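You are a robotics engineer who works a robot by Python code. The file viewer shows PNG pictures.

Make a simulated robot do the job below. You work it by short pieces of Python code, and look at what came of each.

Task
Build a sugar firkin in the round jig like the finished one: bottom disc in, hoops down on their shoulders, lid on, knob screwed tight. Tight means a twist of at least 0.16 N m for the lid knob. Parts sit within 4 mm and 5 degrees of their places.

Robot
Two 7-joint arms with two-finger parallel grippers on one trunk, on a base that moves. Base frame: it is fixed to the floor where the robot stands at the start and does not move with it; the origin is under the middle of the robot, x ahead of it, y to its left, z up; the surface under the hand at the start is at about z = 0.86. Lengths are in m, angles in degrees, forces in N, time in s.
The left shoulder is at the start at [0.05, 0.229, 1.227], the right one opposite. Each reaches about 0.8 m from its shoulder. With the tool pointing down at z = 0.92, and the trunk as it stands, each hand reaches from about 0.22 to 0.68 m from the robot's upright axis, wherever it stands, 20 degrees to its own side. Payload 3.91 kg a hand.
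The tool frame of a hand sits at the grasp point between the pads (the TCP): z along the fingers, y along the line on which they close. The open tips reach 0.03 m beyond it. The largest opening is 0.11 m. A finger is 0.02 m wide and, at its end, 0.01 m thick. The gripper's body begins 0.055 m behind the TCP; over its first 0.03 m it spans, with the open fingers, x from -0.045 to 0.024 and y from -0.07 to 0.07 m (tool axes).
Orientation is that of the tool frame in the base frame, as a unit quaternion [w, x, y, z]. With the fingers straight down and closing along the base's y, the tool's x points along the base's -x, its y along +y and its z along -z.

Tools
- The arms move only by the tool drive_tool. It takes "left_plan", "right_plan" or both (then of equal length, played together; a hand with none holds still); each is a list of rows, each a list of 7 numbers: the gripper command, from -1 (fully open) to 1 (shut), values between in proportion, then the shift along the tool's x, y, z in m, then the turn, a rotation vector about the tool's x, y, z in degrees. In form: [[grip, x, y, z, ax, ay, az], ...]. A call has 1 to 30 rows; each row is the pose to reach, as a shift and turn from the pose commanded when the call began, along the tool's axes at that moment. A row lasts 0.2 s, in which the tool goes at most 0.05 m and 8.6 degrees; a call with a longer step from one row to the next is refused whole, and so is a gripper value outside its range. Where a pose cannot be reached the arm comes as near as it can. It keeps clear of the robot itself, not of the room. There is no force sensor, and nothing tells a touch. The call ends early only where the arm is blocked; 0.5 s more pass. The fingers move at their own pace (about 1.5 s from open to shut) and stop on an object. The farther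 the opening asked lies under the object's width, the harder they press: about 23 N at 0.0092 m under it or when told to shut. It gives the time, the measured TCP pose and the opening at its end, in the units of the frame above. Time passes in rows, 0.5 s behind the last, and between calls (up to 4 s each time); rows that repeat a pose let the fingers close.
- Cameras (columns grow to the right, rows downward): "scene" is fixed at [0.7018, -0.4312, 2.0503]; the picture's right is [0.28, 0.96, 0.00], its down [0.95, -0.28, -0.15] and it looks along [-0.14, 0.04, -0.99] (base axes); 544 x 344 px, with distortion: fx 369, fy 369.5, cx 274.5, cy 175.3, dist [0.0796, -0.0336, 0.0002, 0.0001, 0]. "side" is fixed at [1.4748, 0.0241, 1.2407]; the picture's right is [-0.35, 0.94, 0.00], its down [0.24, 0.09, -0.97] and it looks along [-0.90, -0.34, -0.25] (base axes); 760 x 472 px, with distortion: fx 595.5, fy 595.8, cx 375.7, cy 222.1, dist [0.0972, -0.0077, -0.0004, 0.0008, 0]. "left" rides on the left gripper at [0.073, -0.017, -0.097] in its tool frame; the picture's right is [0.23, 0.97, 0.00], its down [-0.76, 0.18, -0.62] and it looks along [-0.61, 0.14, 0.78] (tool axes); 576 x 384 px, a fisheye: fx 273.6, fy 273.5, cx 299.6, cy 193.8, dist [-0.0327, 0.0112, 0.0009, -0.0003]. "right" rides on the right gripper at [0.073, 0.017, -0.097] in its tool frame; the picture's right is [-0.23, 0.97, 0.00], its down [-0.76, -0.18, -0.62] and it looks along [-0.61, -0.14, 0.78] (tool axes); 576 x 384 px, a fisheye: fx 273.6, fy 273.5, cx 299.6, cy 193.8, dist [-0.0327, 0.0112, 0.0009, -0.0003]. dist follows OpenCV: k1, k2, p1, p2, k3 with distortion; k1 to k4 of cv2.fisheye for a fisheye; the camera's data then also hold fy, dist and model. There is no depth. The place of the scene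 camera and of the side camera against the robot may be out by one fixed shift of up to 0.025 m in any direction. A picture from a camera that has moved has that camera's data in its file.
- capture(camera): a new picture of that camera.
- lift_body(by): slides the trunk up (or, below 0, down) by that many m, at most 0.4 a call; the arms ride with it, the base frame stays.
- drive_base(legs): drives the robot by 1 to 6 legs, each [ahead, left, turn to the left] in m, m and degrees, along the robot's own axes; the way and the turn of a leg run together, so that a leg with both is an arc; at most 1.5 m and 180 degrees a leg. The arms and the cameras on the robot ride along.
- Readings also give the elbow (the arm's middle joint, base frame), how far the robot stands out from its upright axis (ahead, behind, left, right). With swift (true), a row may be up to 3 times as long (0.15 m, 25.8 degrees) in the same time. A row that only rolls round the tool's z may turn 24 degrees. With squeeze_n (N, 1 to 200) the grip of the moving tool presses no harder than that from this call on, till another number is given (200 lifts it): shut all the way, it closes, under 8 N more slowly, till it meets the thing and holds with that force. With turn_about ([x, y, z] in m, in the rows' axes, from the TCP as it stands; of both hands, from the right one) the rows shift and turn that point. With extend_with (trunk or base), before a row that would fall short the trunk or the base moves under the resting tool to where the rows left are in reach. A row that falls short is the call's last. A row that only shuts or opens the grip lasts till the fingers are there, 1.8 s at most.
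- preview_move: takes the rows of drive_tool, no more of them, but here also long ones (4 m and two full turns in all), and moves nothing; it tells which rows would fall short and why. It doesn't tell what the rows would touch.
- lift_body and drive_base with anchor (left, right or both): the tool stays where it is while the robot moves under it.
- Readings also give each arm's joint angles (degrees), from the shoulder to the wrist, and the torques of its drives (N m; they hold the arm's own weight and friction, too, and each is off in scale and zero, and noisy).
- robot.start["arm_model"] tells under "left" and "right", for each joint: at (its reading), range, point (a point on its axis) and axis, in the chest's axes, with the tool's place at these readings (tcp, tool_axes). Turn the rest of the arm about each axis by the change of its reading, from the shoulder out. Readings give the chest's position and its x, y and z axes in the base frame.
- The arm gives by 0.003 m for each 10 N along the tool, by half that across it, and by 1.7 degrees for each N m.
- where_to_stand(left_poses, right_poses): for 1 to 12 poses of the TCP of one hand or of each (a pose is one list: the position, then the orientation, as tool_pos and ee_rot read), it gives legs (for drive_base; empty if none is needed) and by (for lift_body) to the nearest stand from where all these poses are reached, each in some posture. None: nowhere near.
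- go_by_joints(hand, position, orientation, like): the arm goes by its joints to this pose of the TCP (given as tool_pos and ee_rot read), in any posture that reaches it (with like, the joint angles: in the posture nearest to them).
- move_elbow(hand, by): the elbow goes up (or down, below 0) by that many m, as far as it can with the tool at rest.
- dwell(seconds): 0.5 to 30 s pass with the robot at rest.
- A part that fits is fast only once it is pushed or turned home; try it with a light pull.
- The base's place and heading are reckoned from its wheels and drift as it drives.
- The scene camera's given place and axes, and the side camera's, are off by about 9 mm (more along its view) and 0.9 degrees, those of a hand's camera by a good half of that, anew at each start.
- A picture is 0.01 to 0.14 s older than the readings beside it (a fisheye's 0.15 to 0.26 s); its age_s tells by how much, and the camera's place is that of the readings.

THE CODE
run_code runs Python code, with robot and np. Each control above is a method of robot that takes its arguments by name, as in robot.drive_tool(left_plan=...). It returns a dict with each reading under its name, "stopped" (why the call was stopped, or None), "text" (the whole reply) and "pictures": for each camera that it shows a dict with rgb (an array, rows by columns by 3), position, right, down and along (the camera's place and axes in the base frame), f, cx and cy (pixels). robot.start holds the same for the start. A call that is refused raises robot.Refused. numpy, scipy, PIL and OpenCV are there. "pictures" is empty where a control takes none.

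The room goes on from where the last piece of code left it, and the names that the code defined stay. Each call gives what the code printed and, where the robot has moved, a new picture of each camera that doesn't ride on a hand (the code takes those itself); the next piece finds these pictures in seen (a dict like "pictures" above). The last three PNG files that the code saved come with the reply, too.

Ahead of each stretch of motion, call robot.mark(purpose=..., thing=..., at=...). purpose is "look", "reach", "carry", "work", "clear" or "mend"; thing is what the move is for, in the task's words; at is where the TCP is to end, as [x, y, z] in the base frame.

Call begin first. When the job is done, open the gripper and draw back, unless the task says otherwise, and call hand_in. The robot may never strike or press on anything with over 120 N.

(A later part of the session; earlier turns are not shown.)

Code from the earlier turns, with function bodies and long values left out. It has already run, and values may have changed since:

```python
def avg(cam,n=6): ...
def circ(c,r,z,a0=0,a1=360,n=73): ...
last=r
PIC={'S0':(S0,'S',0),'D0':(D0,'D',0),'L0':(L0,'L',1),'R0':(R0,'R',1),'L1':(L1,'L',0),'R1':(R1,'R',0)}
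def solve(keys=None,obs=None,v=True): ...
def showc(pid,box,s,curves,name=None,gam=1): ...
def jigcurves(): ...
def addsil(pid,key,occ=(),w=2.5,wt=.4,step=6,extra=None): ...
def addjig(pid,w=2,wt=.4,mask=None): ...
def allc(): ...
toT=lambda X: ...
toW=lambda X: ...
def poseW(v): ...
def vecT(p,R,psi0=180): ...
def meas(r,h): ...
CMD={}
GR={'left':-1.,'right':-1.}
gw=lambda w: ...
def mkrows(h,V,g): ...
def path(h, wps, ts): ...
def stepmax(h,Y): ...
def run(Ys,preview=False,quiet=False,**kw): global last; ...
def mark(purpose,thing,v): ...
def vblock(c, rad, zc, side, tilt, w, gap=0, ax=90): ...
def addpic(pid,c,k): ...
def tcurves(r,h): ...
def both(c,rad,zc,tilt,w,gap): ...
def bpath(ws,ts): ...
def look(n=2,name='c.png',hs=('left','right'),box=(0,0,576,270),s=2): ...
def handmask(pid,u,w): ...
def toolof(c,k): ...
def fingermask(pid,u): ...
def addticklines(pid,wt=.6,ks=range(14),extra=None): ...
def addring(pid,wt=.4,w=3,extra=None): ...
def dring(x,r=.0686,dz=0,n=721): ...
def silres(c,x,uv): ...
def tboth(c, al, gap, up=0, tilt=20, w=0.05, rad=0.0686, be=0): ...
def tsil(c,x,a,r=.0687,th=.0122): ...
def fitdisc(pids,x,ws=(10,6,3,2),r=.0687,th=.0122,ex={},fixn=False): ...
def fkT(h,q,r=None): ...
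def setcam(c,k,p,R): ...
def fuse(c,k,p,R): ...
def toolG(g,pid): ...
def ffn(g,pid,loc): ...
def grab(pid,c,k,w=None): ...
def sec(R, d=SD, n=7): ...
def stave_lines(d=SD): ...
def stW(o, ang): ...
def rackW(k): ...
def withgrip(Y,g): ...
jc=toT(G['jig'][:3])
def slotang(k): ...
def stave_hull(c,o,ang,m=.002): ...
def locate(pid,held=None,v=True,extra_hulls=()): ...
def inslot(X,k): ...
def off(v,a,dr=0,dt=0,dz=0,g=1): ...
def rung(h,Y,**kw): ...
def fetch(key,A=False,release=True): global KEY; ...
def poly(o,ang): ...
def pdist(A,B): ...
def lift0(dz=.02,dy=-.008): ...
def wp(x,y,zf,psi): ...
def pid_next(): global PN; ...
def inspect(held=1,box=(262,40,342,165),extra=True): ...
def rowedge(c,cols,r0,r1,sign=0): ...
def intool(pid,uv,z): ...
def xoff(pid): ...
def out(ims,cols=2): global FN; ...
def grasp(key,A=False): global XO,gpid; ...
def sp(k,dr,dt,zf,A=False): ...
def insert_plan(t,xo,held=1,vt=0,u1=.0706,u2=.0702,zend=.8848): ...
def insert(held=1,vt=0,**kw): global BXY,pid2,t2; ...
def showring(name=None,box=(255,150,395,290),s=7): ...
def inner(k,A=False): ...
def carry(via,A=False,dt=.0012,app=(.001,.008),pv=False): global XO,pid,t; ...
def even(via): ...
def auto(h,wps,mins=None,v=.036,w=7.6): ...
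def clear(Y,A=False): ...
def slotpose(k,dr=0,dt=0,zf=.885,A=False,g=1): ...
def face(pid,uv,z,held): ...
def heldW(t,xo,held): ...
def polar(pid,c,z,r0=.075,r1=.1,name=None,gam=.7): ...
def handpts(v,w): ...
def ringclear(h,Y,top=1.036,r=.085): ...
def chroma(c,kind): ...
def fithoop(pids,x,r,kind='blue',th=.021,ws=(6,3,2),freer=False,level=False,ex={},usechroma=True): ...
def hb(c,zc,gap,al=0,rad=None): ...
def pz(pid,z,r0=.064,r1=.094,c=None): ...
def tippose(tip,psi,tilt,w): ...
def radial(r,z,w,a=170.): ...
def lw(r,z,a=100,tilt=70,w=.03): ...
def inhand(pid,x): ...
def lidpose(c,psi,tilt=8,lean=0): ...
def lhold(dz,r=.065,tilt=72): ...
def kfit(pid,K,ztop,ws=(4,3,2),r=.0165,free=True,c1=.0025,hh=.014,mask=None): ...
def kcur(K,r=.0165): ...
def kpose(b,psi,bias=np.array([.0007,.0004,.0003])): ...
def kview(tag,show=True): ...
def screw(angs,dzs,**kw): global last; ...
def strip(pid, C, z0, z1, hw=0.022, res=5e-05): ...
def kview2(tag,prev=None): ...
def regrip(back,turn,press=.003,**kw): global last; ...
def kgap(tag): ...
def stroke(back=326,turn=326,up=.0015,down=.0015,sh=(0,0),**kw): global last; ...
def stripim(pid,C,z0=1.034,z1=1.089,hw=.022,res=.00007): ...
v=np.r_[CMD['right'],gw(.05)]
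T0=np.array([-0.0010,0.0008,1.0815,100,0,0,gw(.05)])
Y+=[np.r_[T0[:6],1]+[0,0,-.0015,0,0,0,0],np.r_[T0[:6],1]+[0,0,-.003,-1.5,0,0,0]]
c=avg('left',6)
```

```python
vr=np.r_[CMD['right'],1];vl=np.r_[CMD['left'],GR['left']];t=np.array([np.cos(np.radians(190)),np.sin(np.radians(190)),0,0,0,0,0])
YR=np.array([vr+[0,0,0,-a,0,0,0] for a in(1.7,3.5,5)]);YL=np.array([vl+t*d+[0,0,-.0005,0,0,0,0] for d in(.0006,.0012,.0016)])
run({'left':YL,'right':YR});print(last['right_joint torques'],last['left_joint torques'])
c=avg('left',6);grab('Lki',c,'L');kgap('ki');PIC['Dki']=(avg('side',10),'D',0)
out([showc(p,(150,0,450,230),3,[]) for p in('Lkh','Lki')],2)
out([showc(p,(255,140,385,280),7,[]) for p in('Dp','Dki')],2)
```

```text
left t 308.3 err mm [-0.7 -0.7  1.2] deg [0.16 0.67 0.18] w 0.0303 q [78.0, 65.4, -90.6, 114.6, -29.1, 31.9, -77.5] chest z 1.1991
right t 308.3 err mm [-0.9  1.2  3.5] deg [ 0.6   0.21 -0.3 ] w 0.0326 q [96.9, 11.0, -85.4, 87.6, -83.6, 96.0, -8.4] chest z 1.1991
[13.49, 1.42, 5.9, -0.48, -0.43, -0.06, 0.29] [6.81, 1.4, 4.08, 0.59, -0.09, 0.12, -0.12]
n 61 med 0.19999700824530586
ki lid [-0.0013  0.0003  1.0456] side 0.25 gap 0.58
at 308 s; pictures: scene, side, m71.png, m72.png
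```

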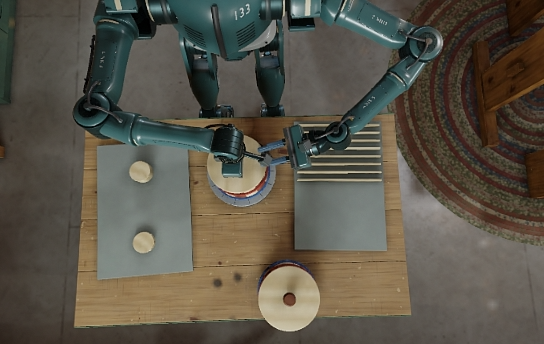

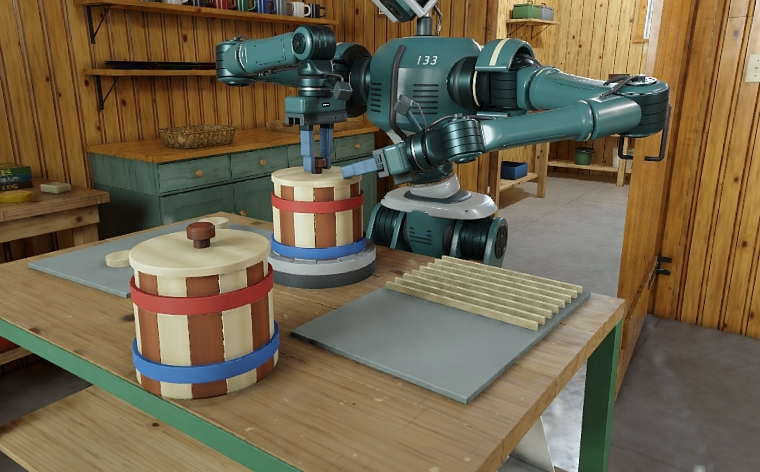

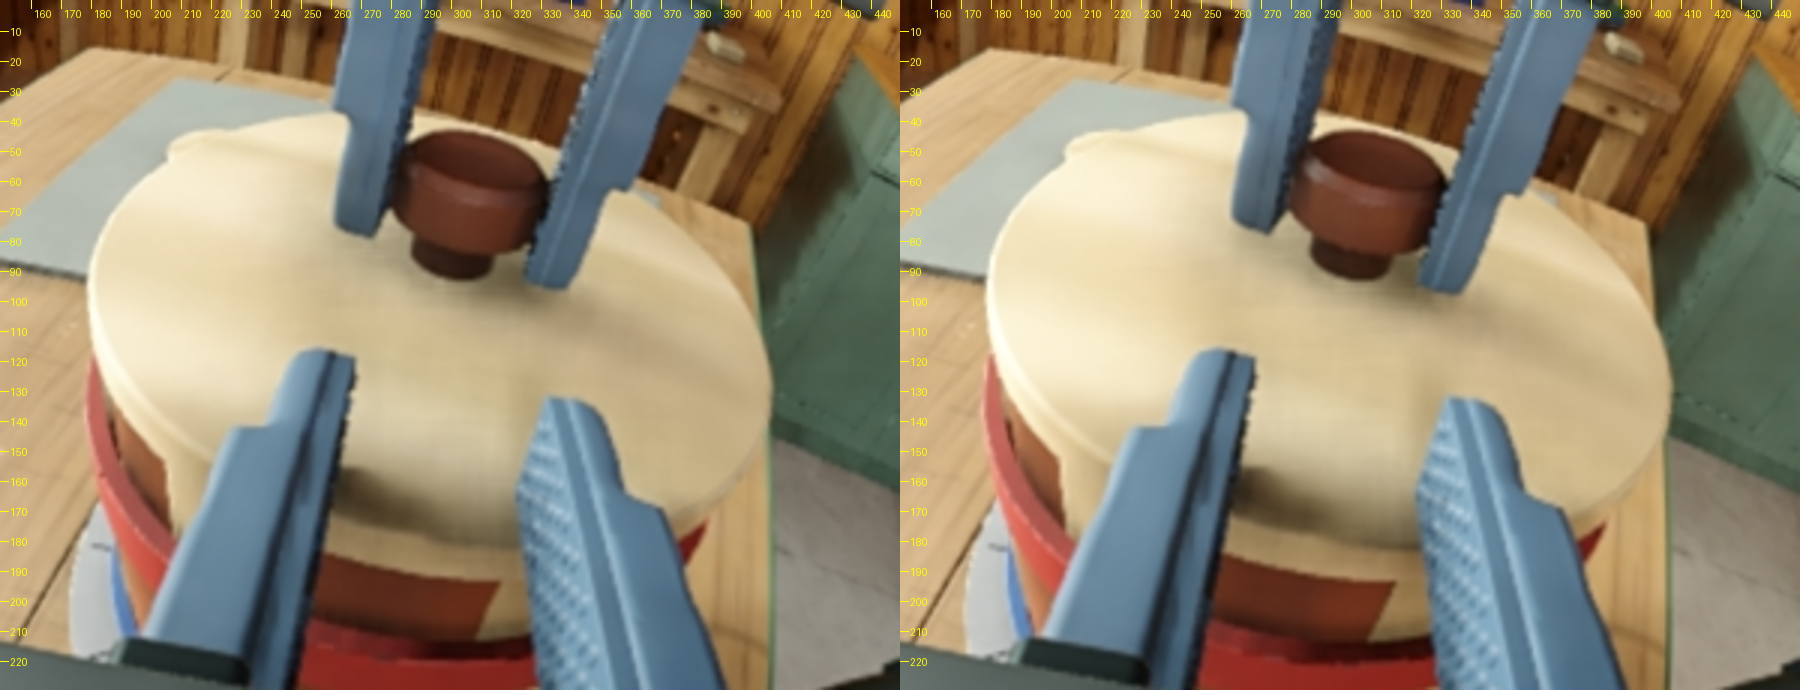

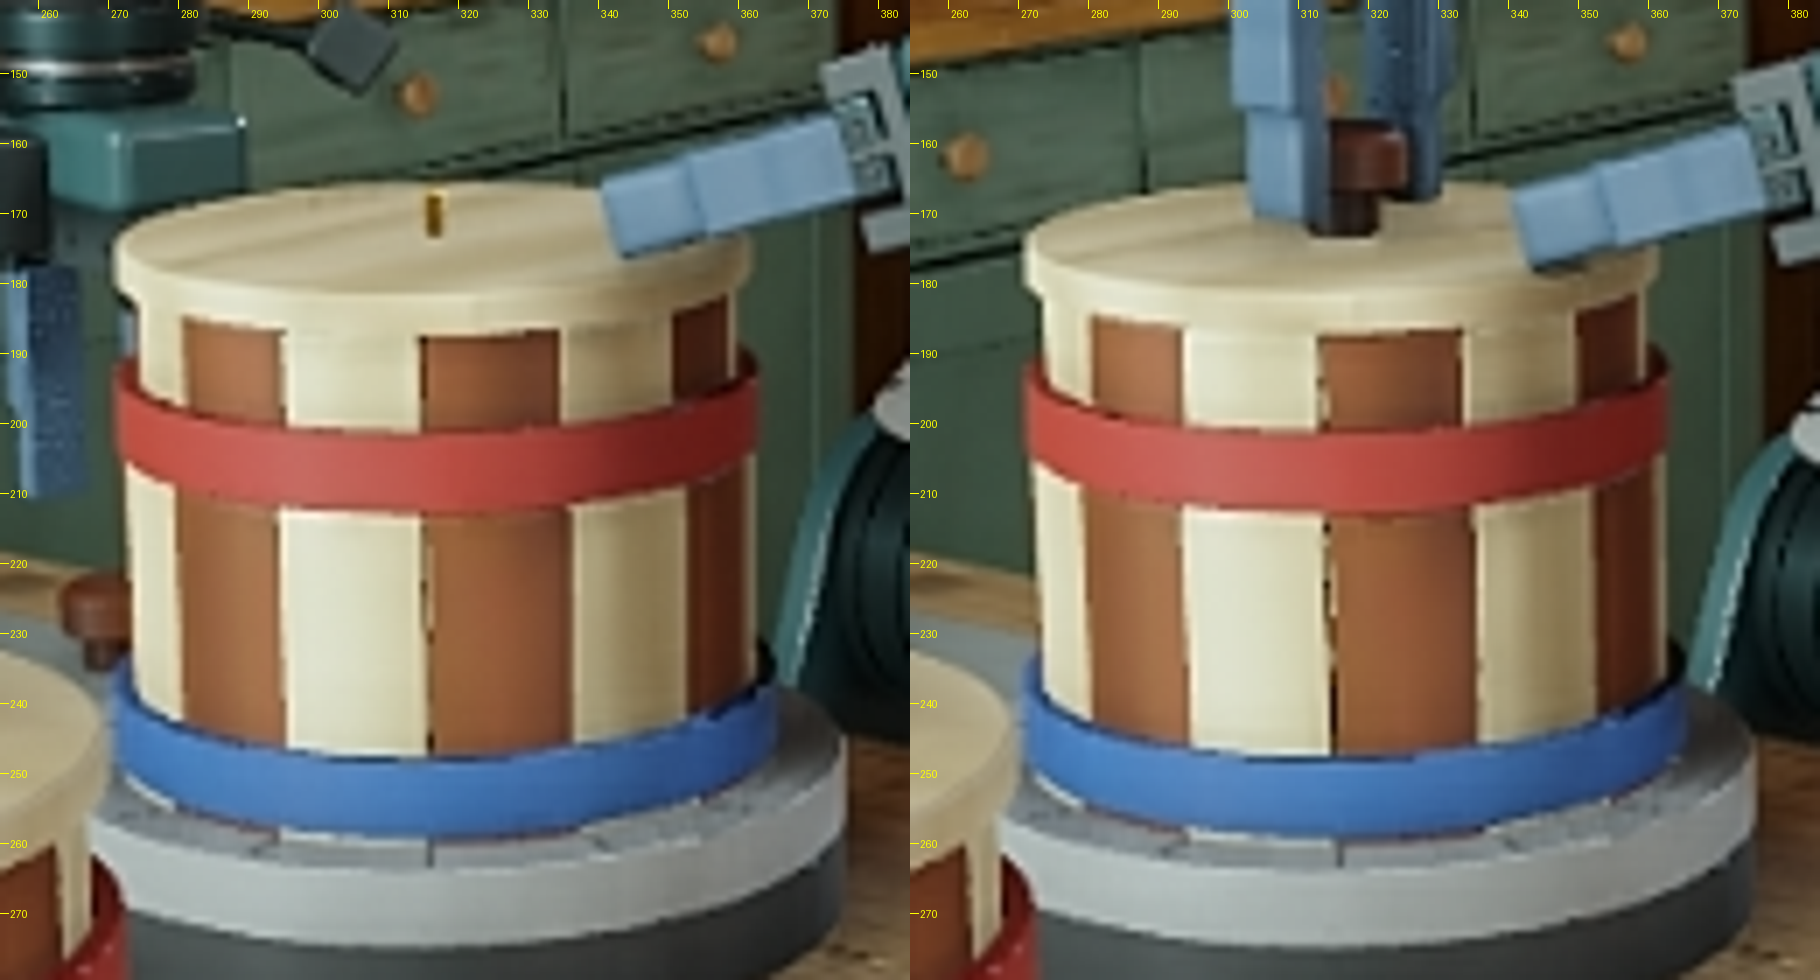

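```python
vr=np.r_[CMD['right'],gw(.055)];vl=np.r_[CMD['left'],GR['left']]
wr=[vr+[0,0,.012,0,0,0,-.1],np.r_[vr[:3]+[0,-.004,.05],84,4,0,gw(.08)],tippose([-0.09,-0.16,1.115],62,48,.11)]
YR=auto('right',wr,mins=[1.5,1.5,4],v=.033)
n=len(YR)
YL=path('left',[vl+[0,0,.008,0,0,0,0],lw(.10,1.085,100,71,.05),lw(.175,1.11,100,66,.11)],[2,4,n])
YR=np.vstack([vr,YR]);YL=np.vstack([vl,YL])
print(np.round(YR,3),ringclear('right',YR,top=1.076,r=.017),ringclear('left',YL,top=1.046))
r=run({'left':YL,'right':YR},preview=True)
```

```text
[[-0.001  0.001  1.078 86.5    0.     0.     0.   ]
 [-0.001  0.001  1.085 86.5    0.     0.     0.232]
 [-0.001  0.     1.102 86.103  0.617  0.    -0.253]
 [-0.001 -0.003  1.128 84.039  3.934  0.    -0.452]
 [-0.007 -0.016  1.131 81.244  9.038  0.    -0.585]
 [-0.021 -0.043  1.132 77.528 16.291  0.    -0.702]
 [-0.038 -0.073  1.133 73.823 23.715  0.    -0.793]
 [-0.056 -0.104  1.134 70.159 31.161  0.    -0.87 ]
 [-0.075 -0.137  1.135 66.524 38.62   0.    -0.936]
 [-0.092 -0.166  1.135 63.469 44.938  0.    -0.983]
 [-0.1   -0.18   1.135 62.    48.     0.    -1.   ]] [ 12   6  18  33  35  43  62  92 126 158 175] [  0   0   5  17  36  53  70  87 101 112 116]
left 11 steps 0.025 1.1
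right 11 steps 0.038 8.3
every row is in reach
at 308 s; pictures: scene, side
```

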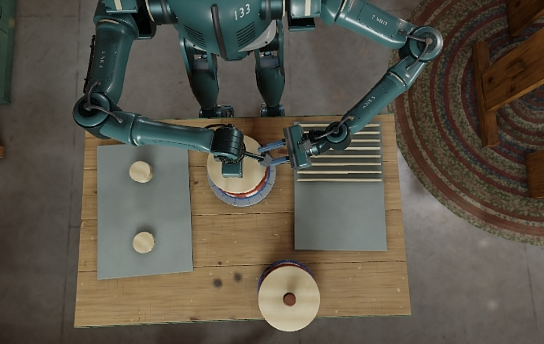

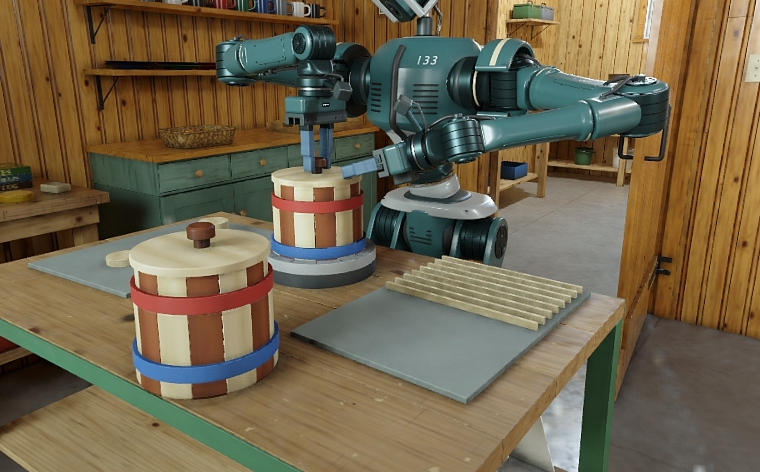

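```python
YR[:,6]=np.minimum.accumulate(YR[:,6])
mark('clear','knob',YR[-1])
run({'left':YL,'right':YR},squeeze_n=200)
c=avg('right',6);grab('Rz',c,'R');c=avg('left',6);grab('Lz',c,'L');PIC['Dz']=(avg('side',10),'D',0);PIC['Sz']=(avg('scene',10),'S',0)
x=fitdisc(['Lz','Rz','Dz','Sz'],np.r_[toW([-0.0005,0.0013,1.0456]),0,0],r=.0821,th=.011,ws=(4,3,2));print('lid',toT(x[:3]),np.degrees(x[3:]))
x=fitdisc(['Dz','Sz'],x,r=.0821,th=.011,ws=(2,2));print('lid fixed cams',toT(x[:3]),np.degrees(x[3:]))
xh=fithoop(['Lz','Rz','Dz'],np.r_[toW([-0.0005,0.0013,1.012]),0,0],.0843,'red',ws=(3,2))
out([showc('Lz',(170,0,420,230),4,[]),showc('Rz',(170,0,420,230),4,[])],2)
out([showc('Dz',(115,140,385,410),5,[]),showc('Sz',(195,120,285,210),6,[])],1)
```

```text
left t 311.4 err mm [-0.6  0.3 -2. ] deg [0.03 0.14 0.38] w 0.11 q [86.0, 80.5, -85.7, 112.4, -31.0, 53.8, -70.6] chest z 1.1983
right t 311.4 err mm [-1.9  0.2  0.1] deg [ 0.06  0.18 -0.3 ] w 0.1094 q [80.6, 81.7, -63.0, 143.3, -78.7, 53.5, 2.8] chest z 1.1983
n 286 med 0.2500269240118601
lid [-0.0008  0.0002  1.045 ] [-0.1964 -0.2426]
n 167 med 0.16374063242600162
lid fixed cams [-0.0007 -0.0002  1.0453] [-0.3934 -0.1085]
n [57, 46, 80] med 0.30 T [-0.0001  0.0025  1.0104] slope [-1.09 -0.26] r 0.0843
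at 311 s; pictures: scene, side, m73.png
```

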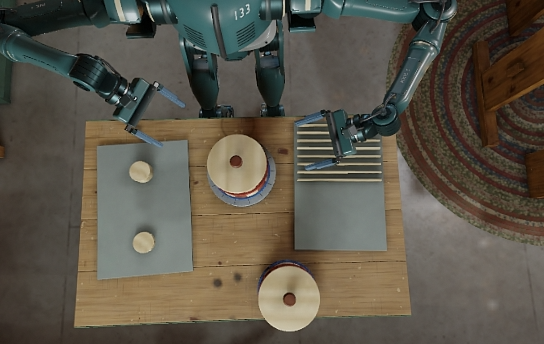

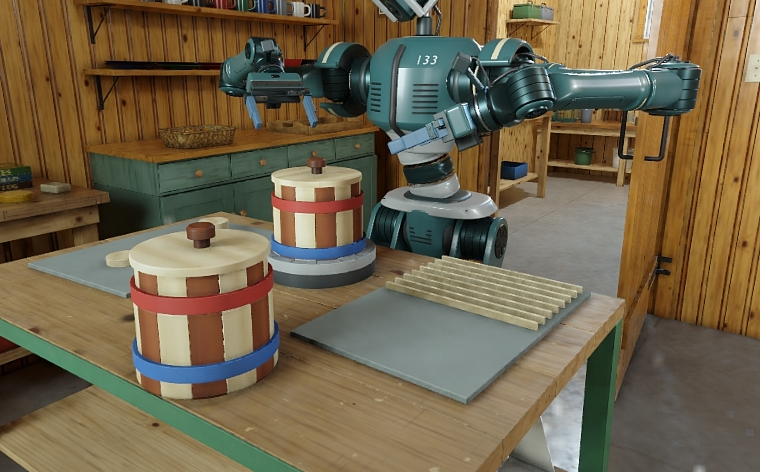

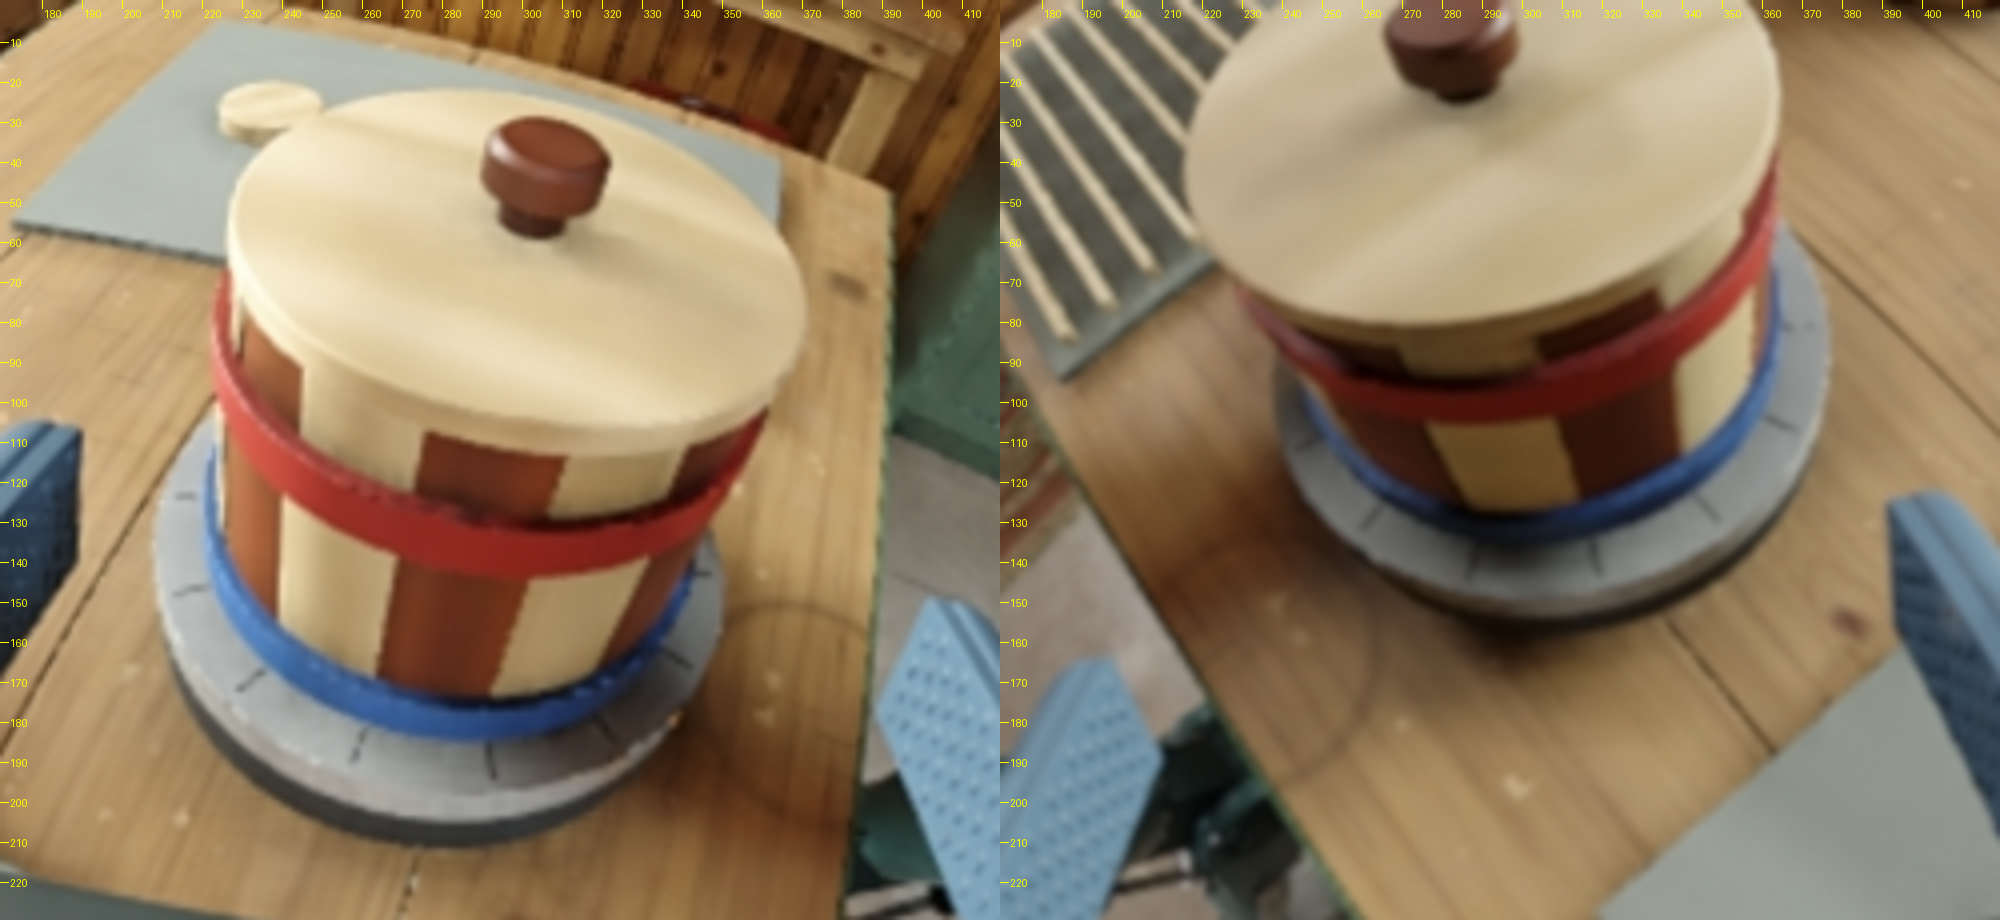

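```python
cw=toW(jc)
cur=[circ(cw,.0843,1.012,n=120),circ(cw,.0843,.991,n=120),circ(cw,.0821,1.0456,n=120)]
out([showc('Dz',(255,140,385,290),7,[]),showc('Dz',(115,210,290,405),5,[])],2)
out([showc('Lz',(200,10,390,220),5,cur),showc('Rz',(200,0,390,170),5,cur)],2)
xb_=fithoop(['Lz','Rz','Dz'],np.r_[toW([-0.0005,0.0013,.931]),0,0],.0878,'blue',ws=(4,3,2),freer=True)
```

```text
n [57, 37, 62] med 0.25 T [0.0002 0.0026 0.9298] slope [ 0.06 -0.27] r 0.0899
at 311 s; pictures: m75.png, m76.png
```

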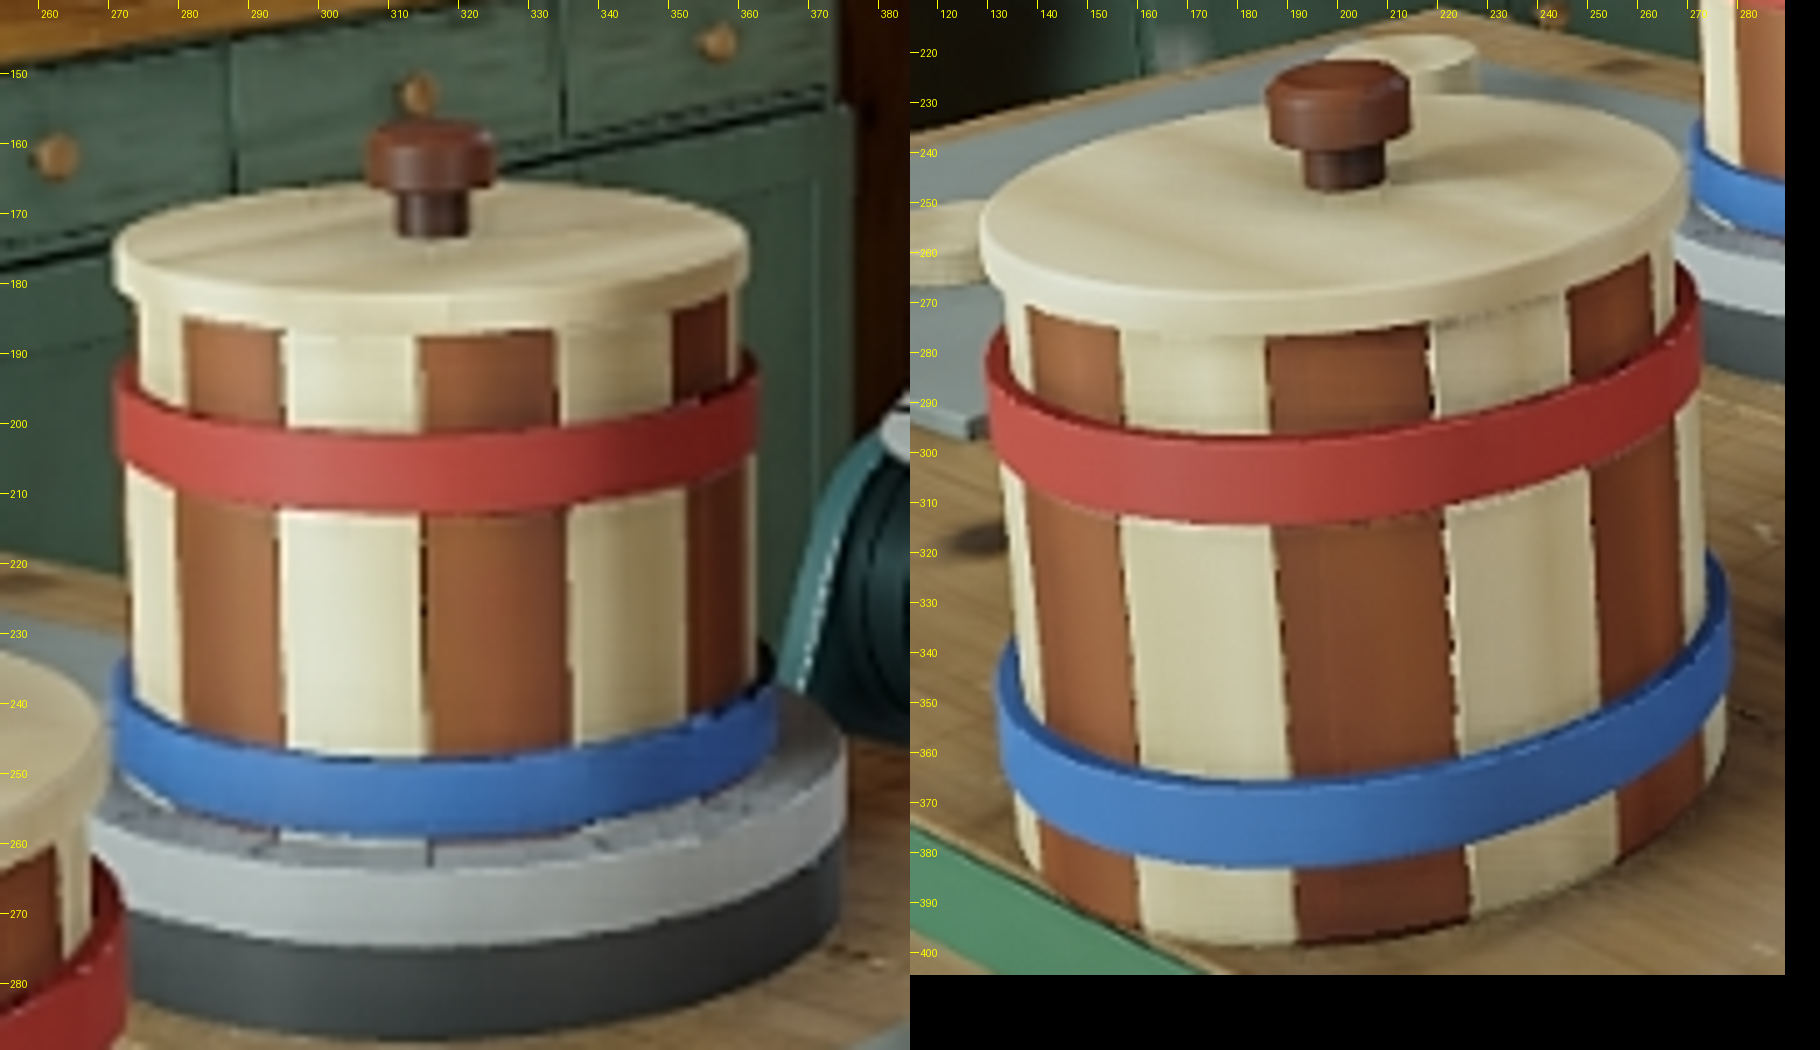

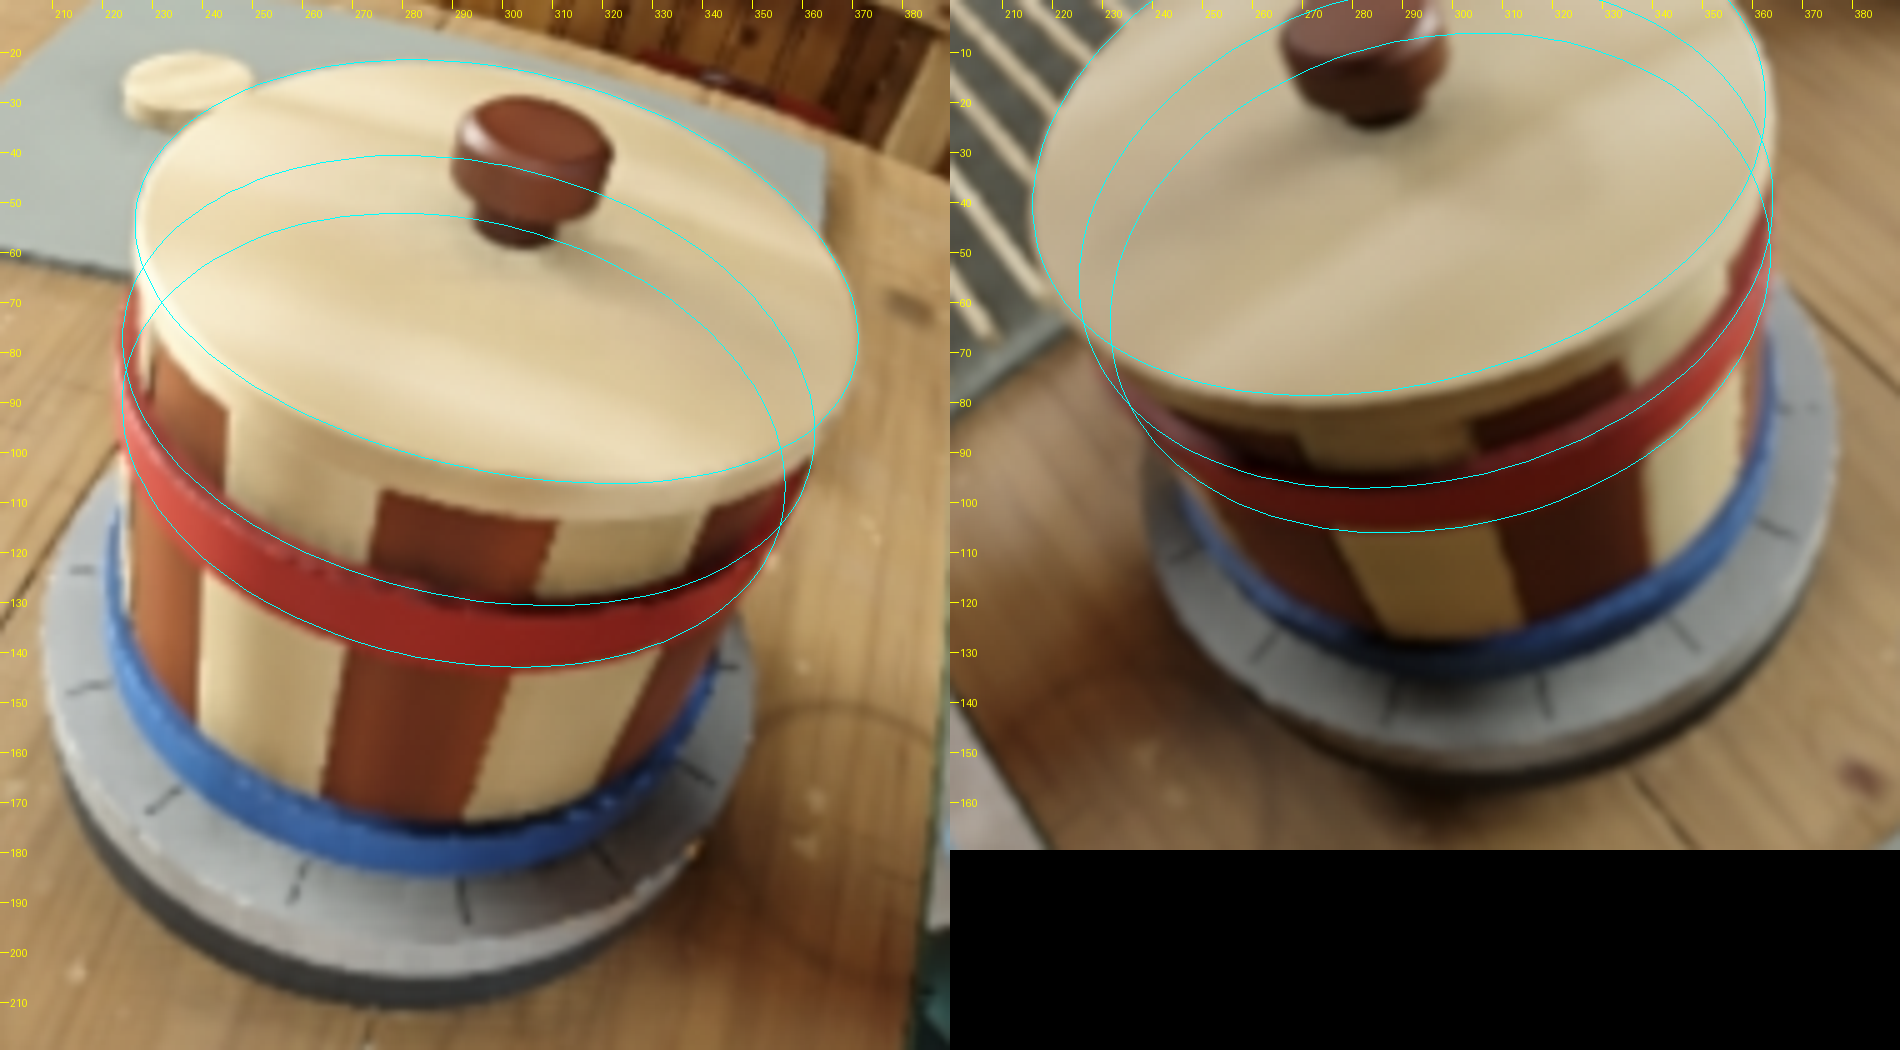

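Request:
hand_in()

```text
Handed in.
```

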